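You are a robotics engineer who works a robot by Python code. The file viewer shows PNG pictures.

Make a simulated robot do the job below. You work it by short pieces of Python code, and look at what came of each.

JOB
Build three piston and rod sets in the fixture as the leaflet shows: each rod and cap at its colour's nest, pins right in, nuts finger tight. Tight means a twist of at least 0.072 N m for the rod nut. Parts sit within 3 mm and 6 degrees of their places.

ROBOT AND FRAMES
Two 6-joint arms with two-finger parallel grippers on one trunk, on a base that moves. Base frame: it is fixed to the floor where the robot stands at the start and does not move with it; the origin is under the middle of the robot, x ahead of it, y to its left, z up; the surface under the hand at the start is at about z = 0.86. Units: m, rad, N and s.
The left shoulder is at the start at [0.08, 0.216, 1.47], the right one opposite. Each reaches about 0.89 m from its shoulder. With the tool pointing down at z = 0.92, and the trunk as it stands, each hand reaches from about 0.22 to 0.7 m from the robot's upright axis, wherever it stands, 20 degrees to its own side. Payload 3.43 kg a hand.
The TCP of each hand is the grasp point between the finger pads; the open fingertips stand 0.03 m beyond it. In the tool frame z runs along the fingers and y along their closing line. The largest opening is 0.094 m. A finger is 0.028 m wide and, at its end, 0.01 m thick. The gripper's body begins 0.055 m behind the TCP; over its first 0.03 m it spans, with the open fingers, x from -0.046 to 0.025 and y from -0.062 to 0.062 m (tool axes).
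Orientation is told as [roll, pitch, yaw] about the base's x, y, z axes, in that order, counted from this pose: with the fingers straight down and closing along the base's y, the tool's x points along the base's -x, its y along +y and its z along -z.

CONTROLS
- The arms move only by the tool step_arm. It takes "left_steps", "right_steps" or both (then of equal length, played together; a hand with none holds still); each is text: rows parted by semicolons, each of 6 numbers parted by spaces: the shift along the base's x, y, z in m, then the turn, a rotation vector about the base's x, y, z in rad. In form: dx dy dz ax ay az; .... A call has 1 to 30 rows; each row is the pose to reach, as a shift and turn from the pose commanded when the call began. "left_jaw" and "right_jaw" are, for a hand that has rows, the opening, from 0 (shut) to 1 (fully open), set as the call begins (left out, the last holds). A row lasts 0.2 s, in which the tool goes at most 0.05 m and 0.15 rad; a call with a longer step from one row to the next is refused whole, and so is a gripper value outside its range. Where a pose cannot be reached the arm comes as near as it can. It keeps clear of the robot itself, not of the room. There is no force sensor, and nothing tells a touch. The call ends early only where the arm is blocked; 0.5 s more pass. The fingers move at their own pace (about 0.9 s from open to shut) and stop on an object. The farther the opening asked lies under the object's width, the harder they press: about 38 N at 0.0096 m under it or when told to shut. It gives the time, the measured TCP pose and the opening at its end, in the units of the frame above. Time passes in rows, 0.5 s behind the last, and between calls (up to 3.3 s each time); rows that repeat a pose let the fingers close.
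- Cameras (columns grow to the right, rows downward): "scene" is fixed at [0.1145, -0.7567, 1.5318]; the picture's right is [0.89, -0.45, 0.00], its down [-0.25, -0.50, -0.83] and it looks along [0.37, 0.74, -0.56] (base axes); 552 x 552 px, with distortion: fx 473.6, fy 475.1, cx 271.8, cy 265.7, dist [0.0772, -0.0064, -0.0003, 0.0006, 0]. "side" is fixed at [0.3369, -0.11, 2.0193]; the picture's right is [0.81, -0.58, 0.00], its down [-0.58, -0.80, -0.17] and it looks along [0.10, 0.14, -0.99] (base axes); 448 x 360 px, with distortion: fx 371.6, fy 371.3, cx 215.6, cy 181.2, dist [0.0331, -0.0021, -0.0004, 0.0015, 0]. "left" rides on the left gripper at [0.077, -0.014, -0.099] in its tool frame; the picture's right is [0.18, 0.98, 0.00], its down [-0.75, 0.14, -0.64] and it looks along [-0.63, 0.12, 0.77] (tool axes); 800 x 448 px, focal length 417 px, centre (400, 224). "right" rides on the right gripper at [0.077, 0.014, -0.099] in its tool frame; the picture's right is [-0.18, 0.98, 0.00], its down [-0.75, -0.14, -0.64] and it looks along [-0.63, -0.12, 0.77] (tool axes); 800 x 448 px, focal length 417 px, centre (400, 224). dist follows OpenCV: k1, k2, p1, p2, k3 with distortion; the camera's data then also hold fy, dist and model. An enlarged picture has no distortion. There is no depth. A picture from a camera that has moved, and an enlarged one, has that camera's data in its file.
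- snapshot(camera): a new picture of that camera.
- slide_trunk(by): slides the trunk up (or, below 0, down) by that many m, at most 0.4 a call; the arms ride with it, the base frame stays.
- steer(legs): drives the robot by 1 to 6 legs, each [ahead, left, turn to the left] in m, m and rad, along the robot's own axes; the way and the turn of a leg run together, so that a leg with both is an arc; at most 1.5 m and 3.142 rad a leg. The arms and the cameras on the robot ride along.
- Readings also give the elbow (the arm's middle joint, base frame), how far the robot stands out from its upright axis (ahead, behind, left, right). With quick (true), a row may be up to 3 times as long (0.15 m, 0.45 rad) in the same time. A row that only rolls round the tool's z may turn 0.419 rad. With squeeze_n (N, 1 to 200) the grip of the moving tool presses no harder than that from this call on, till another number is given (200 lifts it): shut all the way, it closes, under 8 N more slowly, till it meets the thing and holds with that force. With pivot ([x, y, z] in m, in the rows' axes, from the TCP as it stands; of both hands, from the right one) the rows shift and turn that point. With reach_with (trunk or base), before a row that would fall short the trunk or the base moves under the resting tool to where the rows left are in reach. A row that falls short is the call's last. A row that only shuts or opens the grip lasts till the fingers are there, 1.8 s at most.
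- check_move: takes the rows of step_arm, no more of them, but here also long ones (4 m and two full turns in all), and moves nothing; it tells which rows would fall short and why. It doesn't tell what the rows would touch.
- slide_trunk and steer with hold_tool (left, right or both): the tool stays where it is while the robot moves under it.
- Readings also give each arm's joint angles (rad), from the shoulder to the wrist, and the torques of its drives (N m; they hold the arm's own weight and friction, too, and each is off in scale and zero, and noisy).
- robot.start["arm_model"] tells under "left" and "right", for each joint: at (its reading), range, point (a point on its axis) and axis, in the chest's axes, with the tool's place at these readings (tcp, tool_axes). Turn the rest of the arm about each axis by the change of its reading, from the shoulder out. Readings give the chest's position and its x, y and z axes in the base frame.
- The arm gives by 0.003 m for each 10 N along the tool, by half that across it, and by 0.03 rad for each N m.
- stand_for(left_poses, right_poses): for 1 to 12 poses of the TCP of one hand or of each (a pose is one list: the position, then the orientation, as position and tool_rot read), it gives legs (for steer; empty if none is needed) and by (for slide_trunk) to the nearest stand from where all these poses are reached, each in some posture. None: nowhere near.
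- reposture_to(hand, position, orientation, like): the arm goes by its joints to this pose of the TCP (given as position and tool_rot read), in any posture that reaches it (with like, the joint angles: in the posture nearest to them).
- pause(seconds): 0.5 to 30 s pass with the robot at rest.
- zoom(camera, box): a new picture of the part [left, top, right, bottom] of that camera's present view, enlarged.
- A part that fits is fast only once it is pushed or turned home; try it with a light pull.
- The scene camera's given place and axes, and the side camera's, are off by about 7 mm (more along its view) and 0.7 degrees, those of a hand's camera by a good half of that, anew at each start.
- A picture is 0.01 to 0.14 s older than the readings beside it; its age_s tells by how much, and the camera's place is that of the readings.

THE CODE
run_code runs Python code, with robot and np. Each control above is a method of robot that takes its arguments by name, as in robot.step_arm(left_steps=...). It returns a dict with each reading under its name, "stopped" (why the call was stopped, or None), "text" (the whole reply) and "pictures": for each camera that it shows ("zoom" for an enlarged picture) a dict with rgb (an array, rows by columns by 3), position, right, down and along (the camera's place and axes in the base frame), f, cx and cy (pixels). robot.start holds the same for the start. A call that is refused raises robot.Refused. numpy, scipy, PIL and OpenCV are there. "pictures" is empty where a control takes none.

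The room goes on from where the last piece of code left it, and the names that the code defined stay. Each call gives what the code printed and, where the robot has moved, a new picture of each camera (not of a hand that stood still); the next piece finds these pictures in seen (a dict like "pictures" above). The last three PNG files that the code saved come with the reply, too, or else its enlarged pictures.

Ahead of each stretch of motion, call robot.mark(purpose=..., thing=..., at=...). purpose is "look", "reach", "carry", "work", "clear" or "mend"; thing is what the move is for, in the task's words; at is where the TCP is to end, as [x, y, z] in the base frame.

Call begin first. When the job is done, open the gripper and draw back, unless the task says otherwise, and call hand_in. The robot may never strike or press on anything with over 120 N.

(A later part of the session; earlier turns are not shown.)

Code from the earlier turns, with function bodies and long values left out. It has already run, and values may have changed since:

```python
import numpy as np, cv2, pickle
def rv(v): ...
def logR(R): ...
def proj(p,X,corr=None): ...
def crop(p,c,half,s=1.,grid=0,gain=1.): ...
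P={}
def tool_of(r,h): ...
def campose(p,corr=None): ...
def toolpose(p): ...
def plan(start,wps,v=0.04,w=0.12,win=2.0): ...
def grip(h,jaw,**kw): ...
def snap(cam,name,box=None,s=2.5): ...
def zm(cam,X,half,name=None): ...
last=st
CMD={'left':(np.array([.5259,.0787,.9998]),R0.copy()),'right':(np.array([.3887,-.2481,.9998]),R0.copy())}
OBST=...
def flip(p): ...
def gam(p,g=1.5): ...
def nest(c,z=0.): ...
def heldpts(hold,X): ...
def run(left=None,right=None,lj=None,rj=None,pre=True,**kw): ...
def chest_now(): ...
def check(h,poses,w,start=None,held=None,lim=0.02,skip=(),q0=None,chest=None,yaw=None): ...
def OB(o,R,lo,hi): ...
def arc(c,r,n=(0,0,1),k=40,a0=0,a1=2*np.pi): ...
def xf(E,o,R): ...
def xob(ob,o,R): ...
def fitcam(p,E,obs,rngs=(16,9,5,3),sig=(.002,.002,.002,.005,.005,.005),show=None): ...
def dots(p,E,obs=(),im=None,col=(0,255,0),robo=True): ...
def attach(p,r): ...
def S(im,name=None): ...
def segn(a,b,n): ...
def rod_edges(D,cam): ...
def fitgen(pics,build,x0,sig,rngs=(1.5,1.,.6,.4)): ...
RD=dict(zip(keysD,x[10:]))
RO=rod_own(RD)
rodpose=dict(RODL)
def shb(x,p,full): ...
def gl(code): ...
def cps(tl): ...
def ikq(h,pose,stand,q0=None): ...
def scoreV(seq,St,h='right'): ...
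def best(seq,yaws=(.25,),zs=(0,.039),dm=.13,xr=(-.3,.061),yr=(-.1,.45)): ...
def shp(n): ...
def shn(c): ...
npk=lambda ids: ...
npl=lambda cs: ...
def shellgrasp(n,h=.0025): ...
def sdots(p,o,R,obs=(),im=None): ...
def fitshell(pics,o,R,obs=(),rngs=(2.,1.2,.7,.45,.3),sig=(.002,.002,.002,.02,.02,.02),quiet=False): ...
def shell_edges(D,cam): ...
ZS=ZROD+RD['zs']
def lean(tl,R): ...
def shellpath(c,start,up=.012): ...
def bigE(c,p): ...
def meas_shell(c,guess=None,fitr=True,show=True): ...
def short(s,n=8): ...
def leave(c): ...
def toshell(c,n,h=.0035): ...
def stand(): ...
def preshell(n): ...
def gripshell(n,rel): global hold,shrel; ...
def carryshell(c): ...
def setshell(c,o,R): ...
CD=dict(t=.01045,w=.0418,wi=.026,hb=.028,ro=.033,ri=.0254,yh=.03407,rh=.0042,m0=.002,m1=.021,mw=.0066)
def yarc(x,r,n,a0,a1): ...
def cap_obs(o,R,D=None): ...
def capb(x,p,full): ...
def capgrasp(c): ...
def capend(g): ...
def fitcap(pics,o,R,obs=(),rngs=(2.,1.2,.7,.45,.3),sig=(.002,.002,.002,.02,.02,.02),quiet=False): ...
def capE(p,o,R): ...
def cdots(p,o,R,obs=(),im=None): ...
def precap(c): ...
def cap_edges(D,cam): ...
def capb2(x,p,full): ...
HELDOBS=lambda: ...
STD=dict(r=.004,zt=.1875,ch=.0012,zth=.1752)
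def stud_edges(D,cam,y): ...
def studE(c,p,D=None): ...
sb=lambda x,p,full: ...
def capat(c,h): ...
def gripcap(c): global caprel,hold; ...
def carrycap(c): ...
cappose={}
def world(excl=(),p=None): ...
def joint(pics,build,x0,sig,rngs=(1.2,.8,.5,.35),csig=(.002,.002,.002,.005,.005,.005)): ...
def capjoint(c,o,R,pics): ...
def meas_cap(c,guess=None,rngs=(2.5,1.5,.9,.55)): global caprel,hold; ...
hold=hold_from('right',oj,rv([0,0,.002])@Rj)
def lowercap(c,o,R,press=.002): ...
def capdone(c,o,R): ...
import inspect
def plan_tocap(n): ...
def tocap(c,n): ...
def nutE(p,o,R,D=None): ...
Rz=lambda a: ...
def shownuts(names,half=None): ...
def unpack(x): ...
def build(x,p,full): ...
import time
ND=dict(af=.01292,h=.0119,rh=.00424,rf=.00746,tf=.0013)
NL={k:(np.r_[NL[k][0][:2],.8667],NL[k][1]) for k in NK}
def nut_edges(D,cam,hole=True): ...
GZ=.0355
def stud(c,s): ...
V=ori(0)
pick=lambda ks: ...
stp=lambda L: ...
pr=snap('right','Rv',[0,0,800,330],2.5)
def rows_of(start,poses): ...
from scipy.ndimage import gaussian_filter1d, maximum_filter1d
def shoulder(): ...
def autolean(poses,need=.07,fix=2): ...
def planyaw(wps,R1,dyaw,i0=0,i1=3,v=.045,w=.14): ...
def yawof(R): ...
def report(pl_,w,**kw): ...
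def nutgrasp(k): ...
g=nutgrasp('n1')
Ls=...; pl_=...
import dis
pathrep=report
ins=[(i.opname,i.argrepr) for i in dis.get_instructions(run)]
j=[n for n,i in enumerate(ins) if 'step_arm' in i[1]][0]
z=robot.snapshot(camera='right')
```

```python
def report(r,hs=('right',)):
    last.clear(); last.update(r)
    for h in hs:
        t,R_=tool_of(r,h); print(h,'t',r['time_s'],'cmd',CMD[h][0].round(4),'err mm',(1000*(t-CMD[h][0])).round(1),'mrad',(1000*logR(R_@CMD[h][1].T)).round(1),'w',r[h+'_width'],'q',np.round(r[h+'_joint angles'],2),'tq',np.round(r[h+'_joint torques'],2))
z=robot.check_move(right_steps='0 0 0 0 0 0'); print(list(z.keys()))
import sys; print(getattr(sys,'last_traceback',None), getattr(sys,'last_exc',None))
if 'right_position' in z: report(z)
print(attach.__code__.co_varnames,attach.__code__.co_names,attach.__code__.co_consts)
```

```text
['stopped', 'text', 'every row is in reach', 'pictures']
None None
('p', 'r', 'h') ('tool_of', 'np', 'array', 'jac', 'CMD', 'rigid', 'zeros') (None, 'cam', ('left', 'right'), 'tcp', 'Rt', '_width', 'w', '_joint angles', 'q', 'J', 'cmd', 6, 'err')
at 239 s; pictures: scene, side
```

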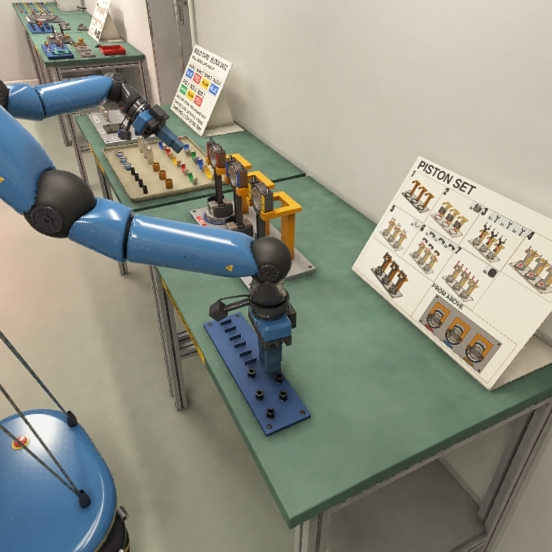

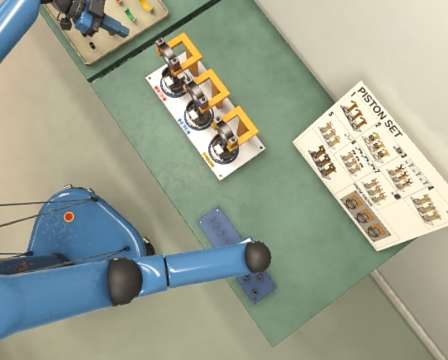

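```python
report(robot.pause(seconds=.5))
def nut_obs(o,R): return [OB(o,R@Rz(a),[-.0035,-.006,.0005],[.0035,.006,.0114]) for a in(0,np.pi/3,2*np.pi/3)]
def trayE(p,excl=()):
    E=[nutE(p,*NL[k]) for k in NL if k not in excl]; return np.vstack(E) if E else np.zeros((0,6))
def prenut(k):
    "pose of nut k in the tool; the nuts stand on the tray, which fixes the camera"
    pr=snap('right','Rg',[0,0,560,270],4); pr['err']=np.r_[CMD['right'][0]-tool_of(last,'right')[0],0,0,0]*[.7,.7,.7,0,0,0]
    cams={j:NL[j][1].T@(campose(pr)[0]-NL[j][0]) for j in NL}; Ej={j:nut_edges(ND,cams[j]) for j in NL}
    def build(x,p,full):
        L=dict(NL); L[k]=(NL[k][0]+[x[0],x[1],0],Rz(x[2]*20)@NL[k][1])
        return np.vstack([xf(Ej[j],*L[j]) for j in L]),(sum([nut_obs(*L[j]) for j in L],[]) if full else [])
    x,sd,ce=joint([pr],build,np.zeros(3),[.0003,.0003,.002],rngs=(2.5,1.6,1.,.6,.4,.3),csig=(.0015,.0015,.0015,.004,.004,.004))
    o,R=NL[k][0]+[x[0],x[1],0],Rz(x[2]*20)@NL[k][1]; tt,RR=toolpose(pr); rel=(RR.T@(o-tt),RR.T@R)
    print('nut moved',(1000*x[:2]).round(2),'in tool',(1000*rel[0]).round(2),'turn',np.degrees(logR(V@rel[1])).round(2),'true-cmd',(1000*(tt-CMD['right'][0])).round(2),(1000*logR(RR@CMD['right'][1].T)).round(1))
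    S(cv2.resize(dots(flip(gam(pr,1.4)),*build(x,pr,True)),None,fx=.85,fy=.85)); return rel
nrel=prenut('n1')
```

```text
right t 239.5 cmd [ 0.399  -0.1857  0.9027] err mm [ 0.2 -1.  -0.5] mrad [ 2.1 -7.3  1.8] w 0.0243 q [ 0.71  0.5   0.    0.88  0.   -1.37 -0.35] tq [ 0.31 15.43 -0.03  5.27  0.01  0.02  0.05]
nut moved [-0.07 -0.03] in tool [ 0.54 -0.15 34.23] turn [-0.    0.58  0.74] true-cmd [ 0.13  0.1  -1.76] [ -1.1 -10.1  -0.5]
at 240 s; pictures: scene, side, v124.png
```

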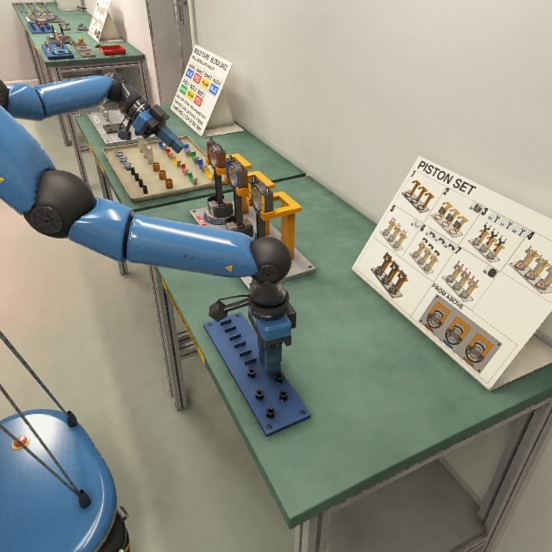

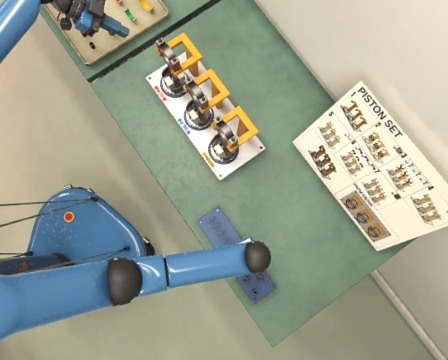

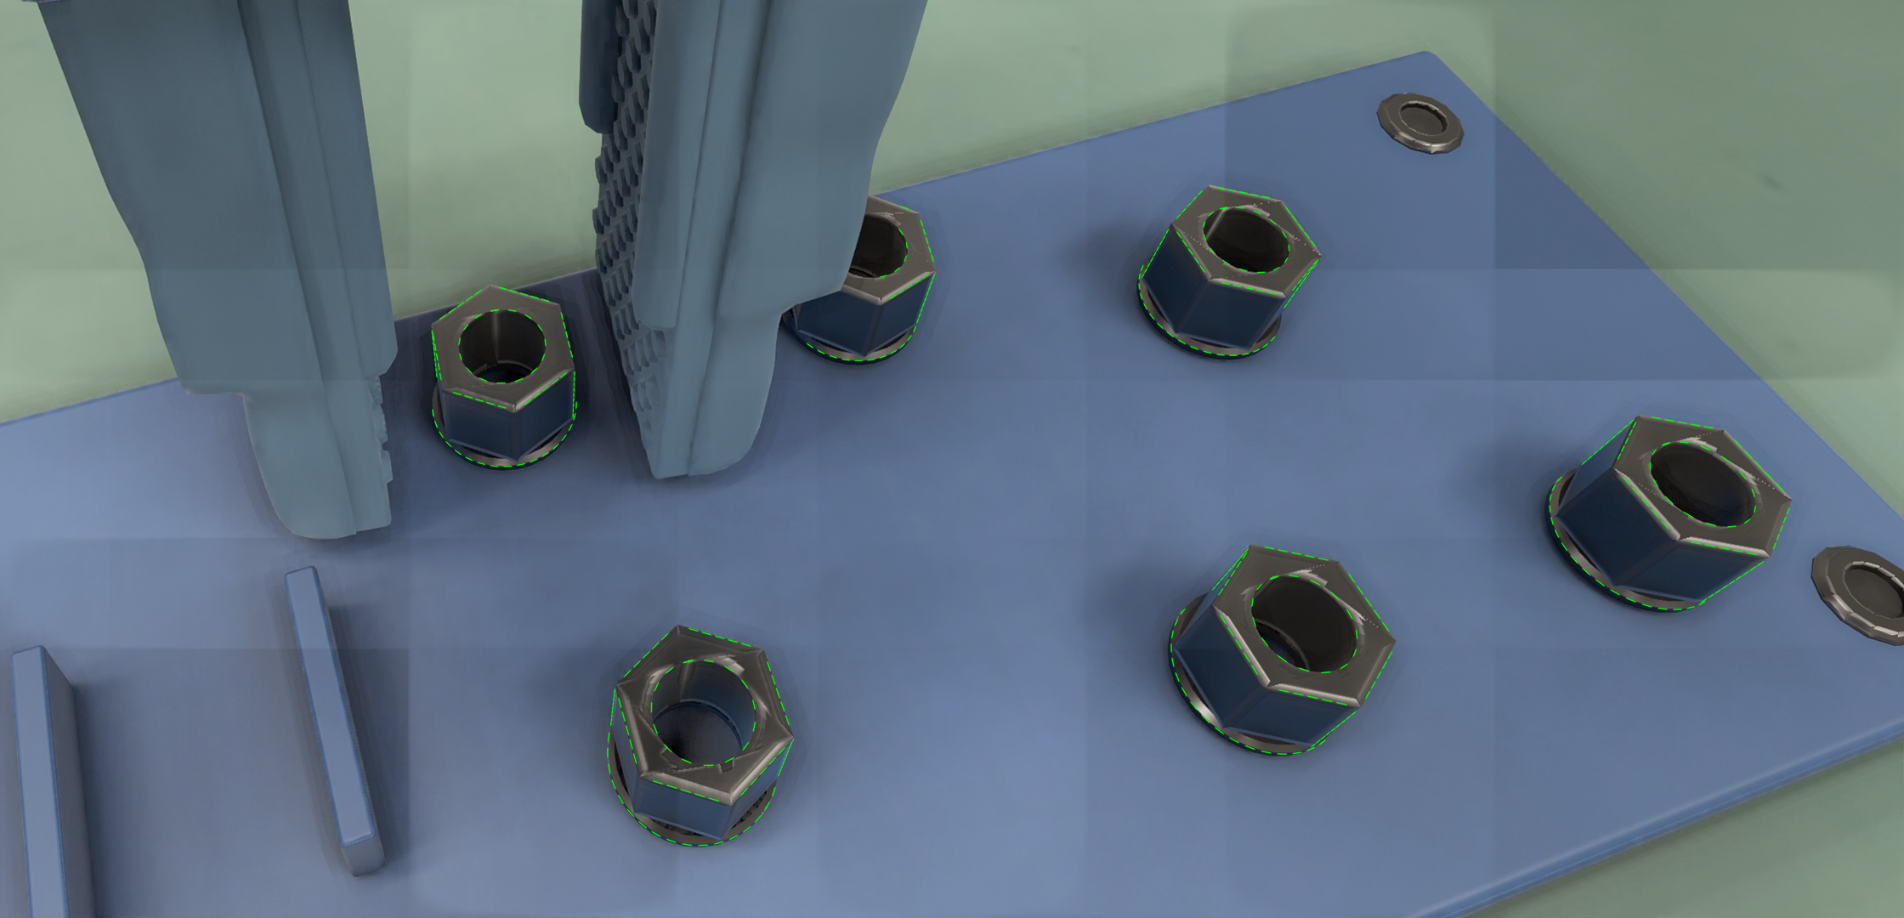

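```python
JG=.09; JO=.215
def fitheld(rel,rngs=(1.,.6,.4,.3),show=True):
    pr=snap('right','Rh',[340,90,490,220],6); tt,RR=toolpose(pr); E=nut_edges(ND,rel[1].T@(RR.T@(campose(pr)[0]-tt)-rel[0]))
    pose=lambda x:(tt+RR@(rel[0]+x[:3]),RR@rv(x[3:]*20)@rel[1])
    build=lambda x,p,full:(xf(E,*pose(x)),nut_obs(*pose(x)) if full else [])
    x,sd=fitgen([pr],build,np.zeros(6),[.0006,.0004,.0006,.0002,.0005,.001],rngs=rngs); o,R=pose(x); rel=(RR.T@(o-tt),RR.T@R)
    print('held nut in tool',(1000*rel[0]).round(2),'turn',np.degrees(logR(V@rel[1])).round(2),'sd',(1000*sd[:3]).round(2))
    if show: S(dots(flip(gam(pr,1.6)),*build(x,pr,True)))
    return rel
def gripnut(k,rel,gain=.8):
    global nrel,hold
    t,Rt=CMD['right']; o=t+Rt@rel[0]; w=logR(Rt@rel[1]@V@Rt.T); Q=rv(gain*w*[1,1,1]); R2=Q@Rt
    want=np.array([0,0,GZ]); tgt=rel[0]+gain*(want-rel[0]); t2=o-R2@tgt
    print('trim',(1000*(t2-t)).round(2),(1000*gain*w).round(1))
    run(right=[(t2,R2)]); run(right=[(t2,R2)],rj=JG); assert .012<last['right_width']<.0136
    nrel=fitheld((tgt*[1,0,1],V)); hold=nrel; NL.pop(k); OBST.pop('nut'+k[1])
gripnut('n1',nrel)
```

```text
trim [-0.16 -0.1   1.01] [ 0.9  8.1 10.3]
right t 240.2 cmd [ 0.3989 -0.1858  0.9037] err mm [ 0.2 -0.4  0.8] mrad [-3.4 -3.8 -1.4] w 0.0243 q [ 0.71  0.5   0.    0.87 -0.   -1.38 -0.35] tq [ 0.59 16.02 -0.1   4.86  0.02 -0.02  0.01]
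right t 240.9 cmd [ 0.3989 -0.1858  0.9037] err mm [ 0.5 -0.5  0.5] mrad [-3.4 -3.8 -1.4] w 0.0126 q [ 0.71  0.5   0.    0.87 -0.   -1.38 -0.35] tq [ 0.4  15.84 -0.01  5.22  0.    0.02  0.05]
held nut in tool [ 0.3   0.02 35.36] turn [-0.01 -0.5  -0.01] sd [0.25 0.09 0.45]
at 241 s; pictures: scene, right, side, v125.png
```

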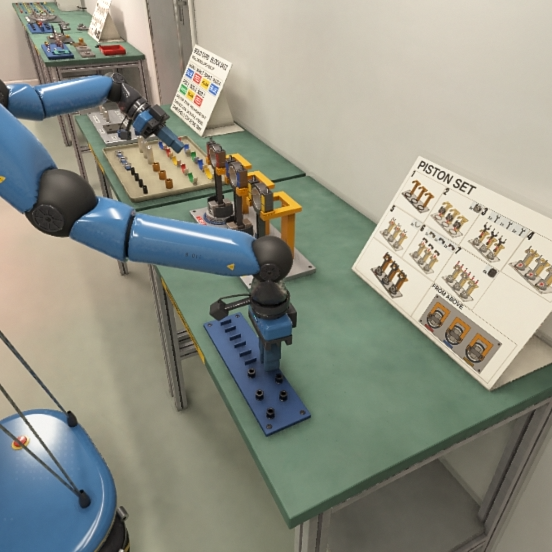

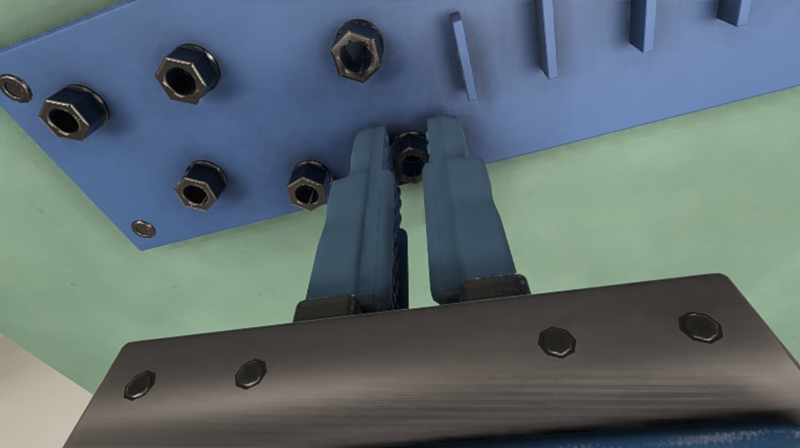

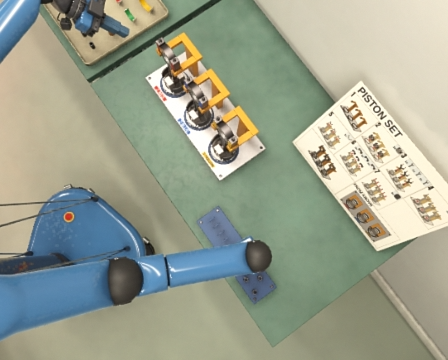

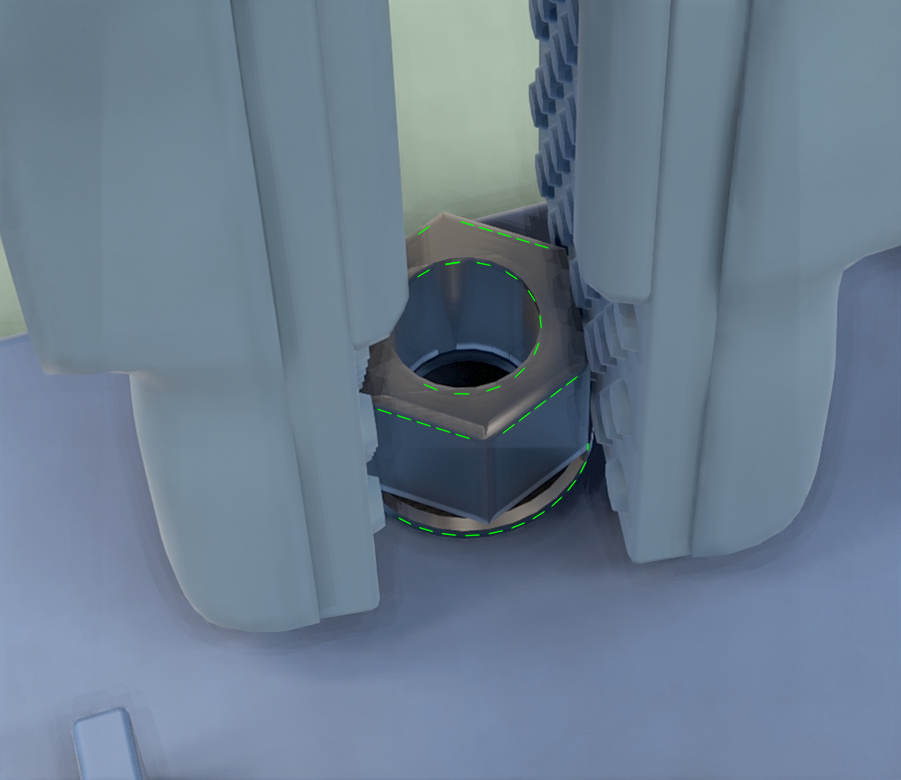

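```python
npts=np.array([[.0075*np.cos(a),.0075*np.sin(a),z] for a in np.arange(8)*np.pi/4 for z in(0,.012)])
J7=2.9
def studyaw(X,j7):
    "tool yaw at which the last joint reads j7 over the point X"
    d=X[:2]-shoulder(); return np.arctan2(d[1],d[0])-j7
def carrynut(c,s,gap=.003):
    t,Rt=CMD['right']; X=stud(c,s); yw=studyaw(X,-J7); R1=Rz(yw)@V; hv=X+[0,0,gap]-R1@hold[0]; y=X[1]
    if y<.1: wp=[(t+[0,0,.04],.022),([.46,-.07,1.03],),(hv+[-.012,-.055,.006],.035),(hv+[-.001,-.008,.007],.014),(hv,.005)]
    else: wp=[(t+[0,0,.04],.022),([.44,max(-.08,y-.27),1.03],),(np.r_[.483,y-.075,hv[2]-.012],),(hv+[-.018,-.018,.008],.022),(hv+[-.002,-.002,.006],.012),(hv,.005)]
    pl_,Ls=planyaw(wp,R1,yw-yawof(Rt),i0=1,i1=2); pathrep(pl_,.013,held=heldpts(hold,npts),lim=.015); print(Ls.round(2),len(pl_))
    robot.mark(purpose='carry',thing='rod nut',at=(hv-[0,0,gap]).tolist()); return pl_
hold=(np.array([.0003,0,.0354]),V.copy()); nrel=hold
pl_=carrynut('B',1)
for q in pl_: print(q[0].round(4),round(yawof(q[1]),2))
```

```text
29 rows; ik err 0.0000 margin 0.09 maxdq 0.12 q [-0.15  0.96  0.    0.74  0.   -1.7  -2.9 ] | held-tray 3.2@1, held-studLB 4.3@29, finger-rail2-1 4.6@1, finger-studLB 8.5@29, finger-tray 8.6@1, held-table 10.5@1, finger-capAB 12.0@23, held-capAB 12.6@29, held-capB 13.9@29, finger-nut3 14.3@1
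[0.19 0.22 0.26 0.28 0.31 0.33 0.3  0.27 0.25 0.22 0.2  0.17 0.15 0.13 0.12 0.1  0.09 0.08 0.07 0.07 0.07 0.08 0.1  0.13 0.17 0.18 0.15 0.13 0.13]
max step 0.0234 0.14
every row is in reach
[0.   0.   0.   0.   0.   0.   0.   0.   0.   0.   0.   0.   0.   0.   0.   0.   0.   0.   0.   0.01 0.01 0.01 0.   0.   0.   0.   0.   0.   0.  ] 29
[ 0.3989 -0.1858  0.9096] -0.11
[ 0.3989 -0.1855  0.9255] -0.05
[ 0.4004 -0.178   0.943 ] 0.06
[ 0.4039 -0.1607  0.9543] 0.2
[ 0.4082 -0.1395  0.9633] 0.34
[ 0.4125 -0.1183  0.9722] 0.48
[ 0.4167 -0.097   0.9812] 0.62
[ 0.421  -0.0758  0.9902] 0.76
[ 0.4253 -0.0546  0.9991] 0.89
[ 0.4296 -0.0334  1.0081] 1.03
[ 0.4338 -0.0121  1.0171] 1.17
[0.4381 0.0091 1.0261] 1.31
[0.4426 0.0301 1.0353] 1.45
[0.4472 0.0511 1.0447] 1.59
[0.4518 0.072  1.0542] 1.73
[0.4564 0.093  1.0636] 1.87
[0.461  0.1139 1.073 ] 2.01
[0.4657 0.1349 1.0825] 2.15
[0.4703 0.1558 1.0919] 2.29
[0.4749 0.1767 1.1014] 2.43
[0.4796 0.1976 1.1108] 2.57
[0.486  0.2178 1.1191] 2.71
[0.4946 0.2369 1.1262] 2.85
[0.5039 0.2555 1.1327] 2.99
[0.513  0.2705 1.1364] 3.13
[0.5213 0.2805 1.1366] -3.04
[0.5269 0.286  1.1341] -2.99
[0.5289 0.2881 1.1312] -2.99
[0.5293 0.2885 1.13  ] -2.99
at 241 s; pictures: scene, side
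```

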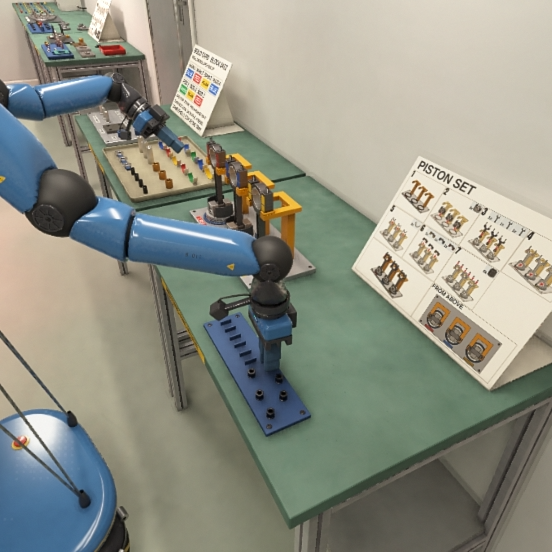

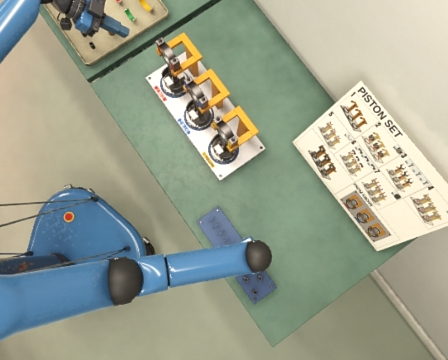

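```python
run(right=pl_)
def nutpics(c,s):
    X=stud(c,s)
    pl=snap('left','Lv',[150,110,400,310],6); pr=snap('right','Rv',[180,0,660,260],4)
    return pl,pr
pl,pr=nutpics('B',1)
t,Rt=CMD['right']; o,R=t+Rt@hold[0],Rt@hold[1]
WE,WO=world(p=pl); fitcam(pl,WE,WO+nut_obs(o,R),rngs=(20,12,8,5,3,2))
WE2,WO2=world(p=pr); fitcam(pr,WE2,WO2+nut_obs(o,R),rngs=(24,16,10,6,4,3))
tt,RR=toolpose(pr); o,R=tt+RR@nrel[0],RR@nrel[1]; print(1000*(o-stud('B',1)))
S(dots(flip(gam(pl,1.3)),np.vstack([WE,nutE(pl,o,R)]),WO+nut_obs(o,R))); S(dots(flip(gam(pr,1.5)),np.vstack([WE2,nutE(pr,o,R)]),WO2+nut_obs(o,R)))
```

```text
right t 247.4 cmd [0.5293 0.2885 1.13  ] err mm [-0.9  0.5 -0.4] mrad [ 0.4 10.2  5.1] w 0.0126 q [-0.15  0.97  0.    0.73  0.   -1.71 -2.9 ] tq [-0.02 21.19 -0.04  5.71  0.   -0.03  0.02]
fitcam n 1016 med 0.73 true-read [ 0.1  0.6 -1.3  0.9 -1.7  0.4] true-cmd [ 0.5 -0.7 -0.4  0.3  0.3 -0.5] sd [0.2 0.2 0.1 0.3 0.9 0.5]
fitcam n 1054 med 0.72 true-read [ 1.6  0.2 -0.5  0.5 -6.8 -9. ] true-cmd [ 0.5  0.8 -0.9  1.3  3.2 -5.2] sd [0.  0.  0.1 0.3 0.4 0.3]
[0.3437 0.8935 2.1368]
at 247 s; pictures: scene, right, side, v126.png, v127.png
```

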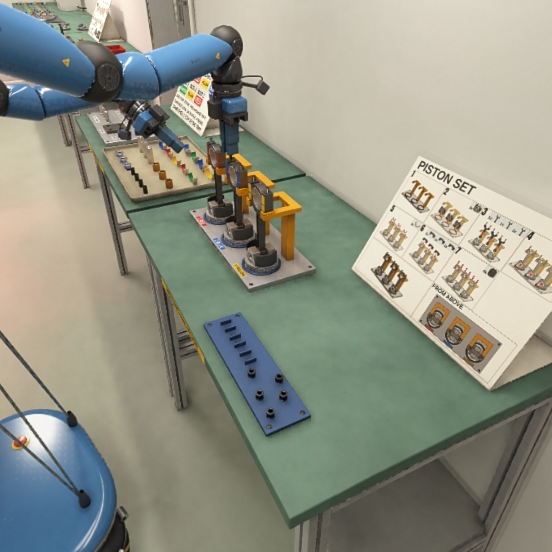

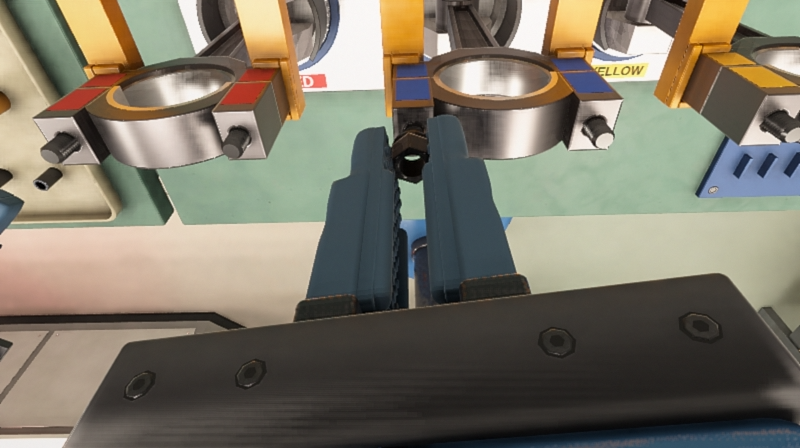

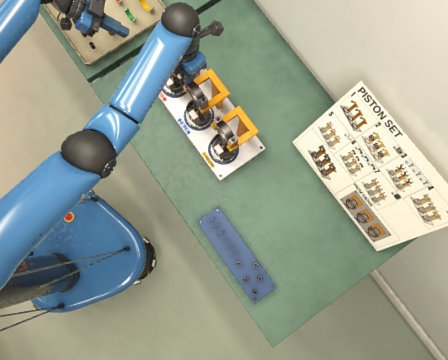

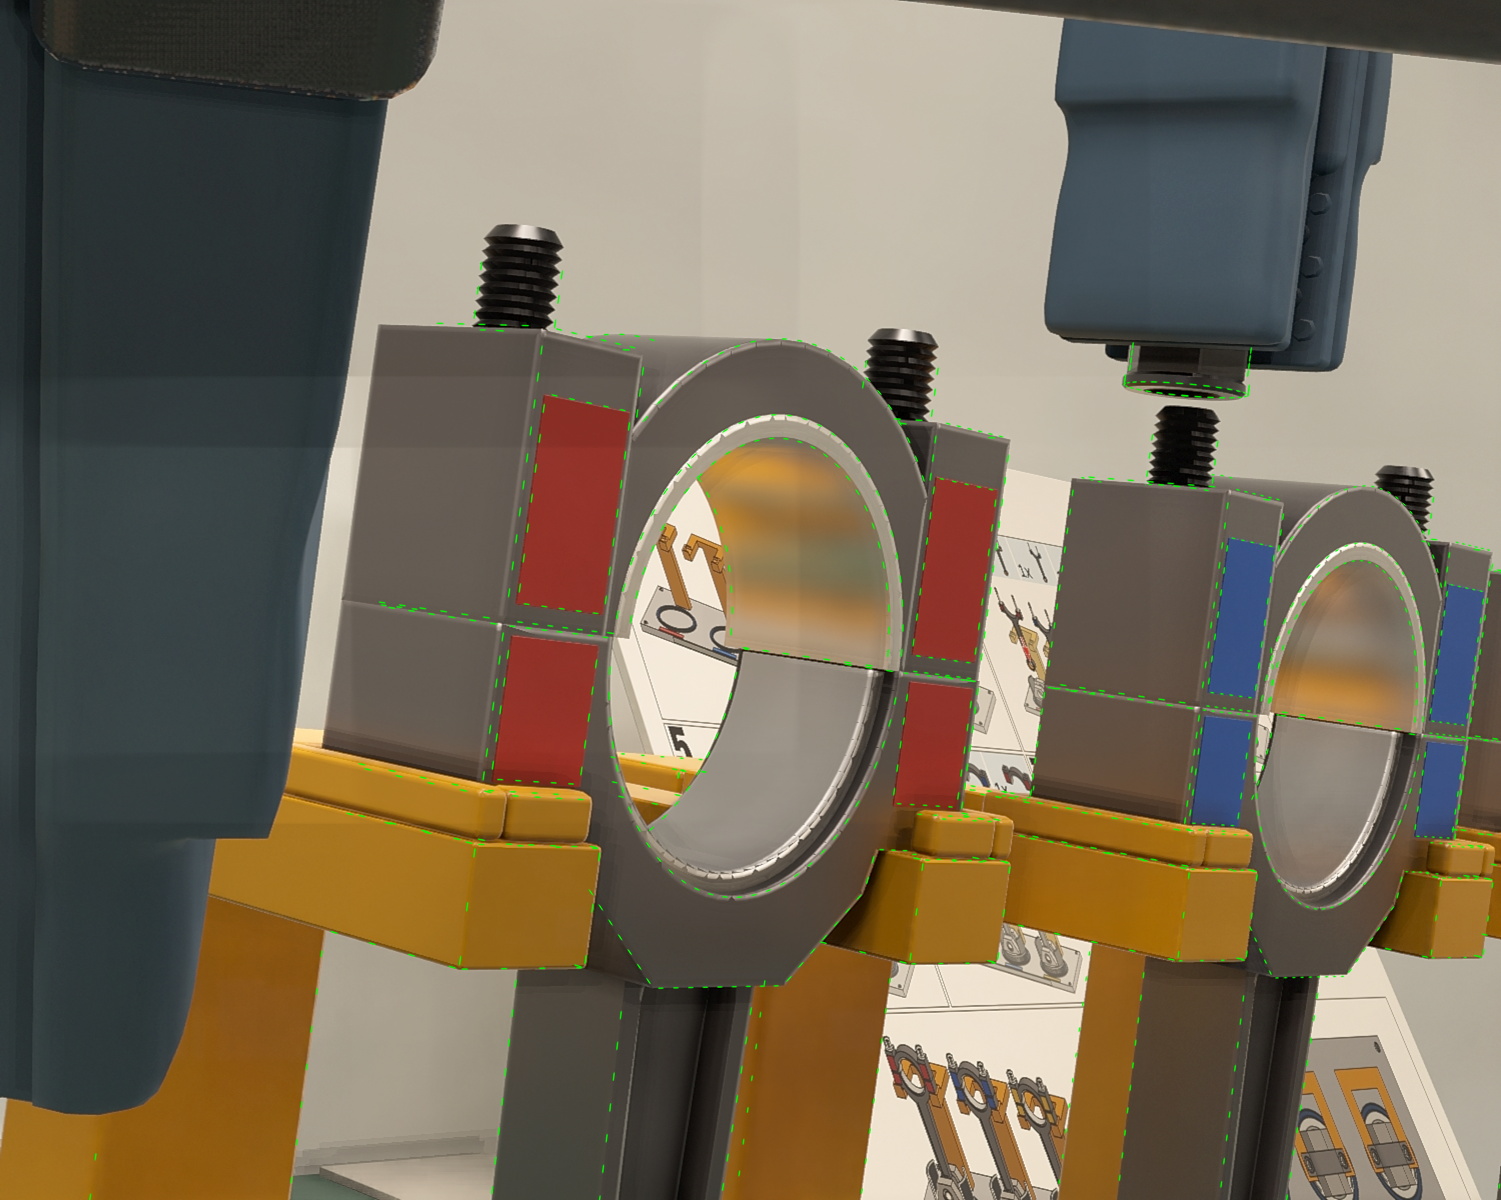

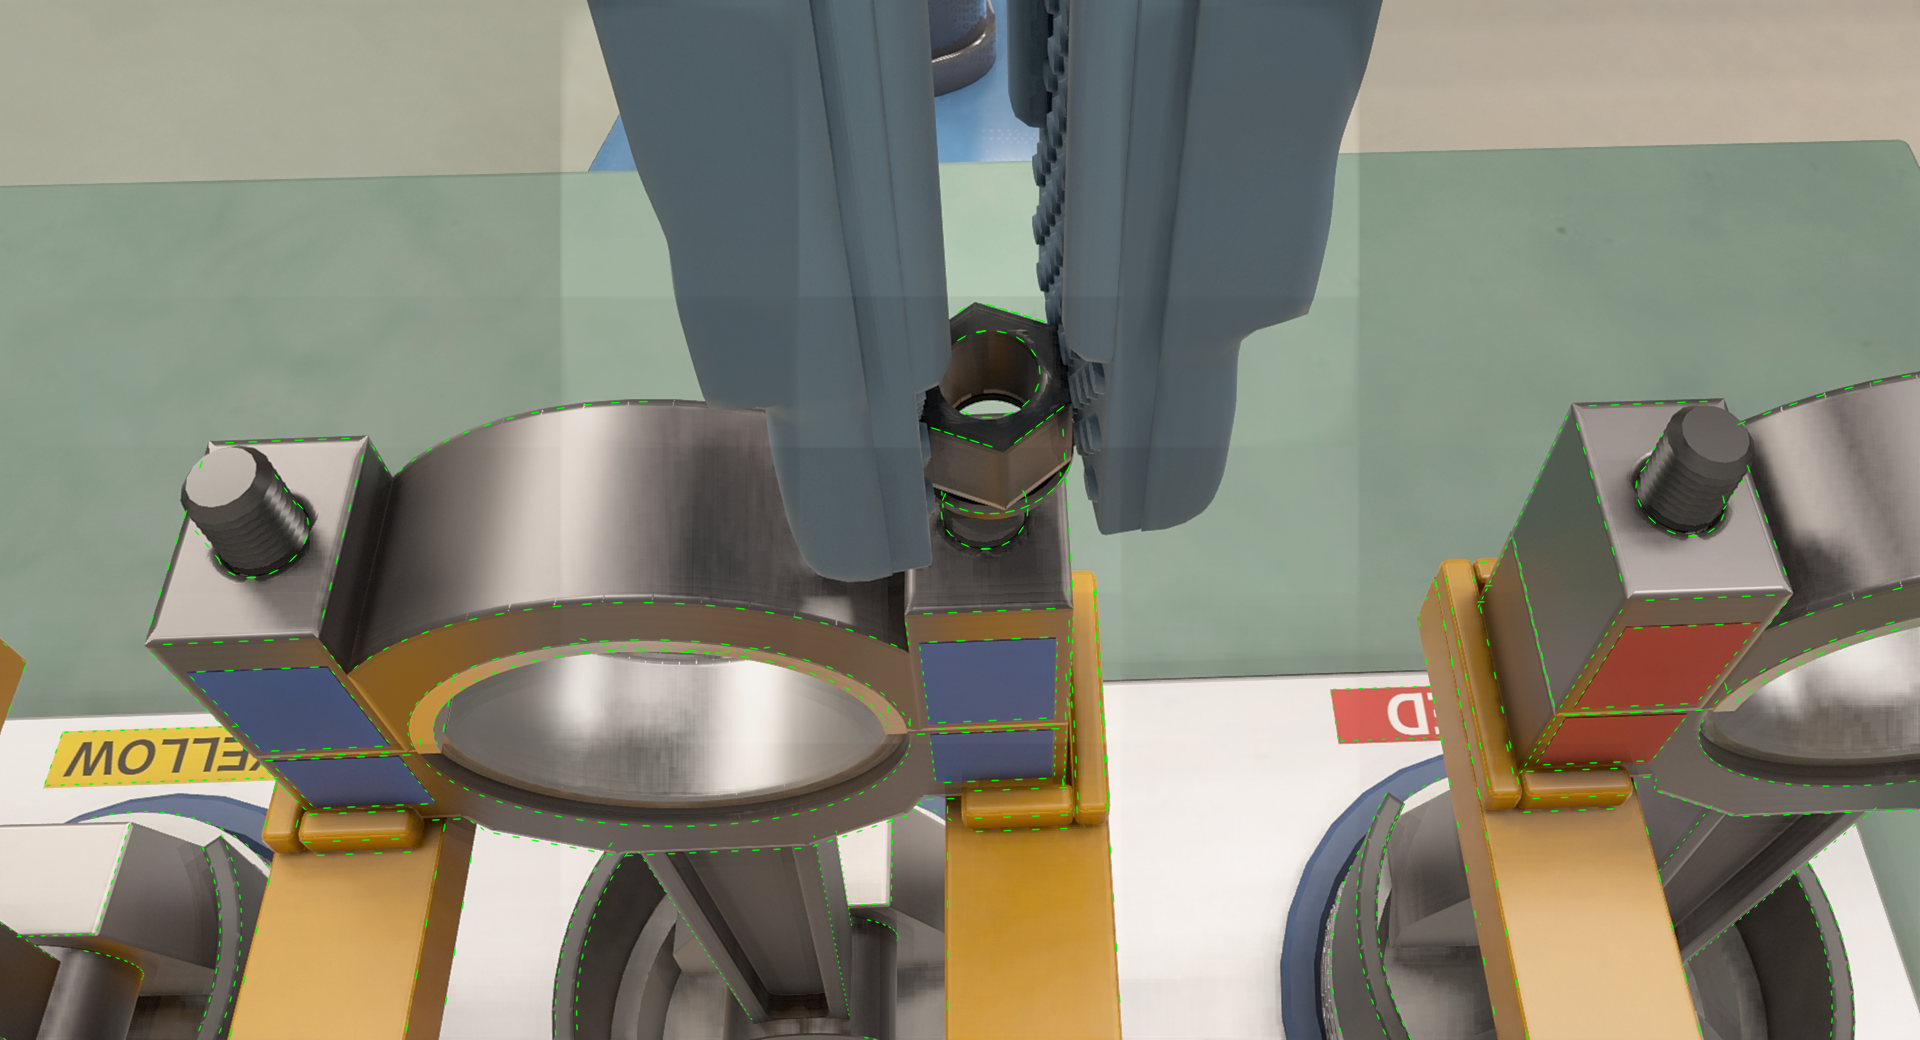

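```python
nutpose={}
def stud_top(cam,y):
    D=STD; c=np.array([0,y,0.]); v=(cam-c)*[1,1,0]; v/=np.linalg.norm(v); u=np.cross([0,0,1],v); E=[stud_edges(D,cam,y)[np.r_[12:14,26:28]]]
    e=stud_edges(D,cam,y); E.append(e[28:-7])
    if cam[2]<D['zt']+.02: E+=[segn(c+s*.00355*u+[0,0,.1775],c+s*.00355*u+[0,0,.1855],13) for s in(1,-1)]
    else: E+=[segn(c+s*.0039*u+[0,0,.178],c+s*.0039*u+[0,0,.1855],6) for s in(1,-1)]
    return np.vstack(E)
def nut_hide(o,R): return nut_obs(o,R)+[OB(o,R@Rz(a),[-.0028,-.0068,.0002],[.0028,.0068,.0011]) for a in np.arange(4)*np.pi/4]
def done_nuts(p,excl=None):
    ks=[k for k in nutpose if k!=excl]
    return (np.vstack([nutE(p,*nutpose[k]) for k in ks]) if ks else np.zeros((0,6))),sum([nut_hide(*nutpose[k]) for k in ks],[])
def nutjoint(c,s,o,R,pics,rngs=(1.2,.8,.5,.35),show=True):
    ro,Rr=rodpose[c]; co,Rc=cappose[c]; cen=np.array([0,0,.15]); c0=ro+Rr@cen; crel=(Rr.T@(co-ro),Rr.T@Rc); Ew={};Er={};En={}
    for p in pics:
        cam=campose(p)[0]; dn=done_nuts(p,(c,s)); Ew[id(p)]=np.vstack([world(['rod'+c,'cap'+c],p)[0],dn[0]]); cr=Rr.T@(cam-ro); e=rod_edges(RD,cr); e=e[e[:,2]<.1485]
        Er[id(p)]=np.vstack([e,xf(cap_edges(CD,Rc.T@(cam-co)),*crel)]+[stud_top(cr,u*RD['ys']) for u in(1,-1)]); En[id(p)]=nut_edges(ND,R.T@(cam-o))
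    O0=world(['rod'+c,'cap'+c])[1]+dn[1]
    def poses(x): Q=rv(x[3:6])@Rr; return (c0+x[:3]-Q@cen,Q),(o+x[6:9],rv(x[9:12]*10)@R)
    def build(x,p,full):
        a,b=poses(x)
        return np.vstack([Ew[id(p)],xf(Er[id(p)],*a),xf(En[id(p)],*b)]),(O0+[xob(q,*a) for q in RO]+cap_obs(a[0]+a[1]@crel[0],a[1]@crel[1])+nut_hide(*b) if full else [])
    x,sd,ce=joint(pics,build,np.zeros(12),[.0005,.0005,.0002,.002,.003,.004,.0015,.0015,.0015,.001,.001,.004],rngs=rngs)
    a,(o,R)=poses(x); rodpose[c]=a; ro,Rr=a; cappose[c]=(ro+Rr@crel[0],Rr@crel[1]); X=stud(c,s)
    tt,RR=toolpose(pics[0]); ax=tt+RR[:,2]*GZ
    print('NUT foot-tip',(1000*Rr.T@(o-X)).round(2),'tilt',np.degrees((Rr.T@R)[:2,2]).round(2),'sd',(1000*sd[6:9]).round(2),'| AXIS-tip',(1000*Rr.T@(ax-X)).round(2),'tilt',np.degrees(-(Rr.T@RR)[:2,2]).round(2),'| in tool',(1000*RR.T@(o-tt)).round(2),'turn',np.degrees((yawof(R@V)-yawof(RR)+np.pi/6)%(np.pi/3)-np.pi/6).round(1))
    print('   rod',(1000*(ro+Rr@[0,0,RD['zs']]-nest(c,ZS))).round(1),np.degrees(logR(Rr)).round(2),'true-cmd',(1000*(tt-CMD['right'][0])).round(2),(1000*logR(RR@CMD['right'][1].T)).round(1))
    if show:
        ims=[]
        for p in pics:
            q=gam(p,1.6); q=flip(q) if p['cam']!='scene' else q; k=abs(p['f'])*1e-3/np.linalg.norm(o-campose(p)[0]); hf=int(19*k)
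            im=crop(q,proj(q,X+[0,0,-.003]),(hf,hf),300/hf); ims.append(dots(im,*build(x,p,True))[:600,:600])
        h=max(i.shape[0] for i in ims); S(np.hstack([np.pad(i,((0,h-i.shape[0]),(0,0),(0,0))) for i in ims]))
    return o,R
LBOX={'R':[150,110,400,310],'B':[90,130,330,330],'Y':[90,130,330,330]}
def meas_nut(c,s,guess=None,rngs=(1.5,1.,.6,.4,.3),sc=True):
    pl=snap('left','Lv',LBOX[c],6); pr=snap('right','Rv',[180,0,660,260],4); t,Rt=CMD['right']
    pr['err']=np.r_[t-tool_of(last,'right')[0],0,0,0]*.7
    o,R=guess or (t+Rt@nrel[0],Rt@nrel[1])
    for p,rg in((pl,(20,12,8,5,3)),(pr,(24,16,10,6,4))):
        WE,WO=world(p=p); dn=done_nuts(p,(c,s))
        with contextlib.redirect_stdout(io.StringIO()): fitcam(p,WE,WO+nut_hide(o,R)+dn[1],rngs=rg)
    if guess is None: tt,RR=toolpose(pr); o,R=tt+RR@nrel[0],RR@nrel[1]
    pics=[pr,pl]+([zm('scene',stud(c,s)+[0,0,-.015],.05)] if sc else [])
    return nutjoint(c,s,o,R,pics,rngs)
import contextlib,io
t0=time.time(); o,R=meas_nut('B',1); print(time.time()-t0)
```

```text
NUT foot-tip [0.82 0.76 2.07] tilt [-1.67 -0.05] sd [0.1  0.12 0.06] | AXIS-tip [-0.06  0.78  2.05] tilt [ 0.2  -0.14] | in tool [ 0.86  0.15 35.48] turn 0.8
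   rod [ 0.1 -0.4 -0.1] [-0.08  0.02  0.3 ] true-cmd [ 0.54  0.89 -1.03] [ 1.1  3.8 -5.1]
24.352867126464844
at 247 s; pictures: v128.png
```

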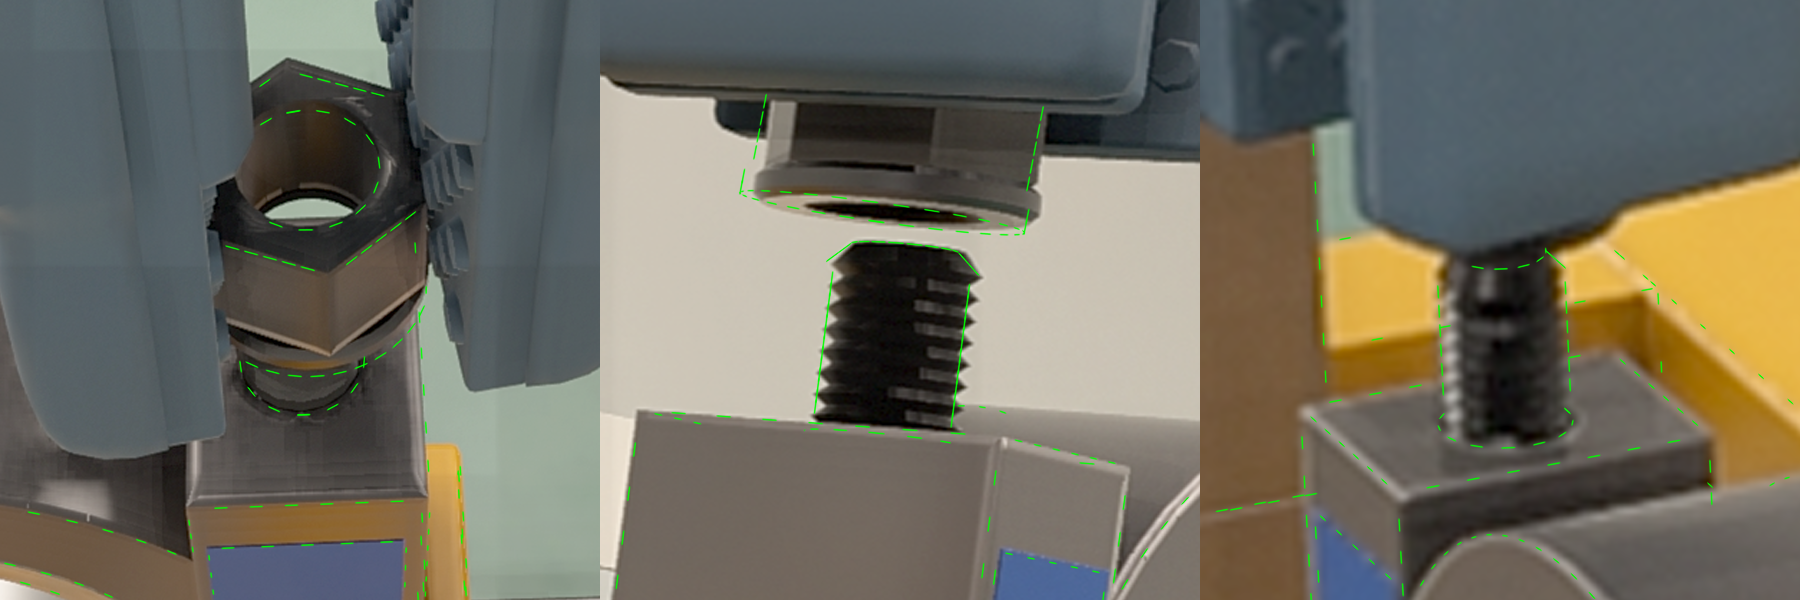

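```python
_ne0=nut_edges
def nut_edges(D,cam,flange=False):
    rc=D['af']/np.sqrt(3); a=np.arange(7)*np.pi/3; C=np.c_[rc*np.cos(a),rc*np.sin(a),np.full(7,D['h'])]; E=[]
    nf=np.c_[np.cos(a[:6]+np.pi/6),np.sin(a[:6]+np.pi/6),np.zeros(6)]; fv=((cam-(C[:6]+C[1:])/2)*nf).sum(1)>0; up=cam[2]>D['h']
    az=np.arctan2(cam[1],cam[0]); ring=lambda t,z: np.c_[D['rf']*np.cos(t),D['rf']*np.sin(t),0*t+z,-np.sin(t),np.cos(t),0*t]
    for i in range(6):
        d=(C[i+1]-C[i])*.12
        if up or fv[i]: E.append(segn(C[i]+d,C[i+1]-d,5))
        if fv[i]!=fv[i-1]: E.append(segn(C[i]*[1,1,0]+[0,0,.0023],C[i]-[0,0,.0008],9 if up else 18))
    if up:
        E.append(arc([0,0,D['h']],D['rh'],(0,0,1),16))
        if flange: E.append(ring(az+np.linspace(-1.45,1.45,17),D['tf']))
    else:
        u=np.array([-np.sin(az),np.cos(az),0])*D['rf']
        E+=[ring(az+np.pi+np.linspace(-1.2,1.2,16),0)]+[segn(s*u+[0,0,.0002],s*u+[0,0,.001],4) for s in(1,-1)]
    return np.vstack(E)
pr,pl=P['Rv'],P['Lv']; tt,RR=toolpose(pr); o0,R0_=tt+RR@np.array([.0005,0,.0354]),RR@V
cams={id(p):R0_.T@(campose(p)[0]-o0) for p in(pr,pl)}
def build(x,p,full):
    D=dict(ND,h=x[3],rf=x[4]); return xf(nut_edges(D,cams[id(p)]),o0+x[:3],R0_),(nut_hide(o0+x[:3],R0_)+world()[1] if full else [])
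x,sd=fitgen([pr,pl],build,[0,0,0,.0119,.00746],[.001,.001,.001,.0006,.0002],rngs=(.7,.5,.35,.25)); print((1000*x).round(2),(1000*sd).round(2),1000*(o0+x[:3]-stud('B',1)),1000*RR.T@(o0+x[:3]-tt))
ims=[]
for p in(pr,pl):
    q=flip(gam(p,1.6)); k=abs(p['f'])*1e-3/np.linalg.norm(o0-campose(p)[0]); hf=int(12*k); ims.append(dots(crop(q,proj(q,o0+[0,0,.002]),(hf,hf),400/hf),*build(x,p,True))[:800,:800])
S(np.hstack(ims))
```

```text
[ 0.22 -0.07 -0.01 12.35  7.4 ] [0.07 0.08 0.08 0.16 0.06] [0.6556 0.7917 2.1449] [ 0.7069  0.101  35.4048]
at 247 s; pictures: v129.png
```

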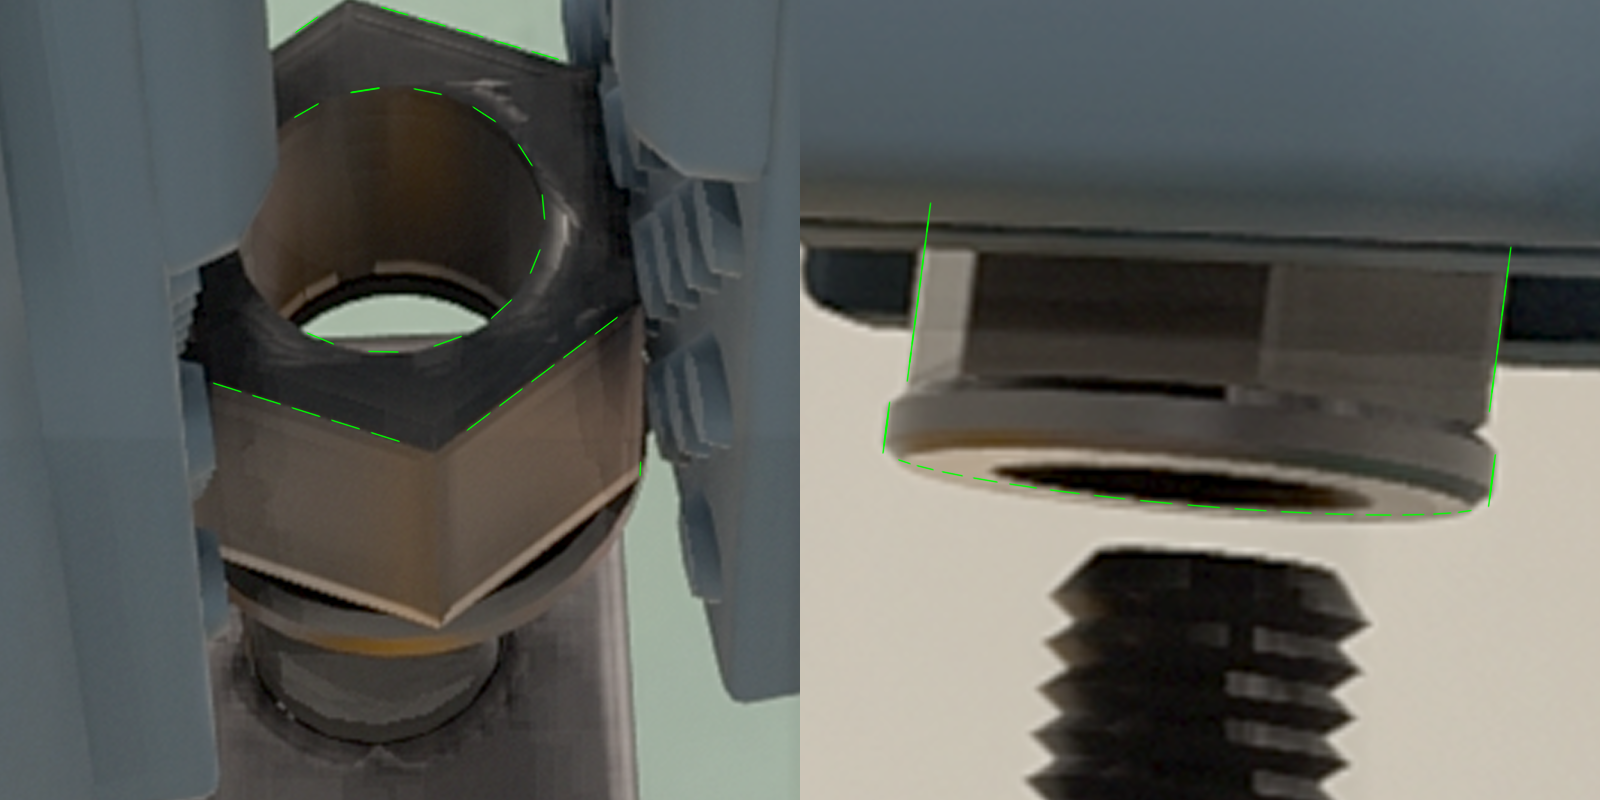

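```python
ND['h']=.0122; ND['rf']=.00742
src=inspect.getsource(nutjoint).replace(".0015,.0015,.0015,.001,.001,.004]",".0015,.0015,.0015,.0003,.0003,.004]"); exec(src)
nrel=(np.array([.00065,.0001,.0353]),V.copy())
t,Rt=CMD['right']; Q=rv([-.001,-.003,0]); Rt=Q@Rt
robot.mark(purpose='carry',thing='rod nut',at=(t+[0,0,-.003]).tolist())
run(right=[(t+[-.0004,-.0005,-.0008],Rt),(t+[-.0004,-.0005,-.003],Rt)])
o,R=meas_nut('B',1)
```

```text
right t 248.0 cmd [0.5289 0.288  1.127 ] err mm [ 0.1 -0.8 -1.1] mrad [-3.1  3.4  4.1] w 0.0126 q [-0.15  0.96  0.    0.74 -0.   -1.7  -2.9 ] tq [ 0.42 21.68 -0.01  5.77 -0.01  0.11  0.05]
NUT foot-tip [ 0.33 -0.46  0.5 ] tilt [-0.13  1.96] sd [0.07 0.15 0.1 ] | AXIS-tip [-0.57 -0.02 -0.1 ] tilt [-0.15  0.14] | in tool [ 0.82  0.57 34.9 ] turn 0.4
   rod [ 0.1 -0.4 -0.1] [-0.06 -0.03  0.32] true-cmd [ 0.14  0.71 -0.18] [-2.5 -0.2  2. ]
at 248 s; pictures: scene, right, side, v130.png
```

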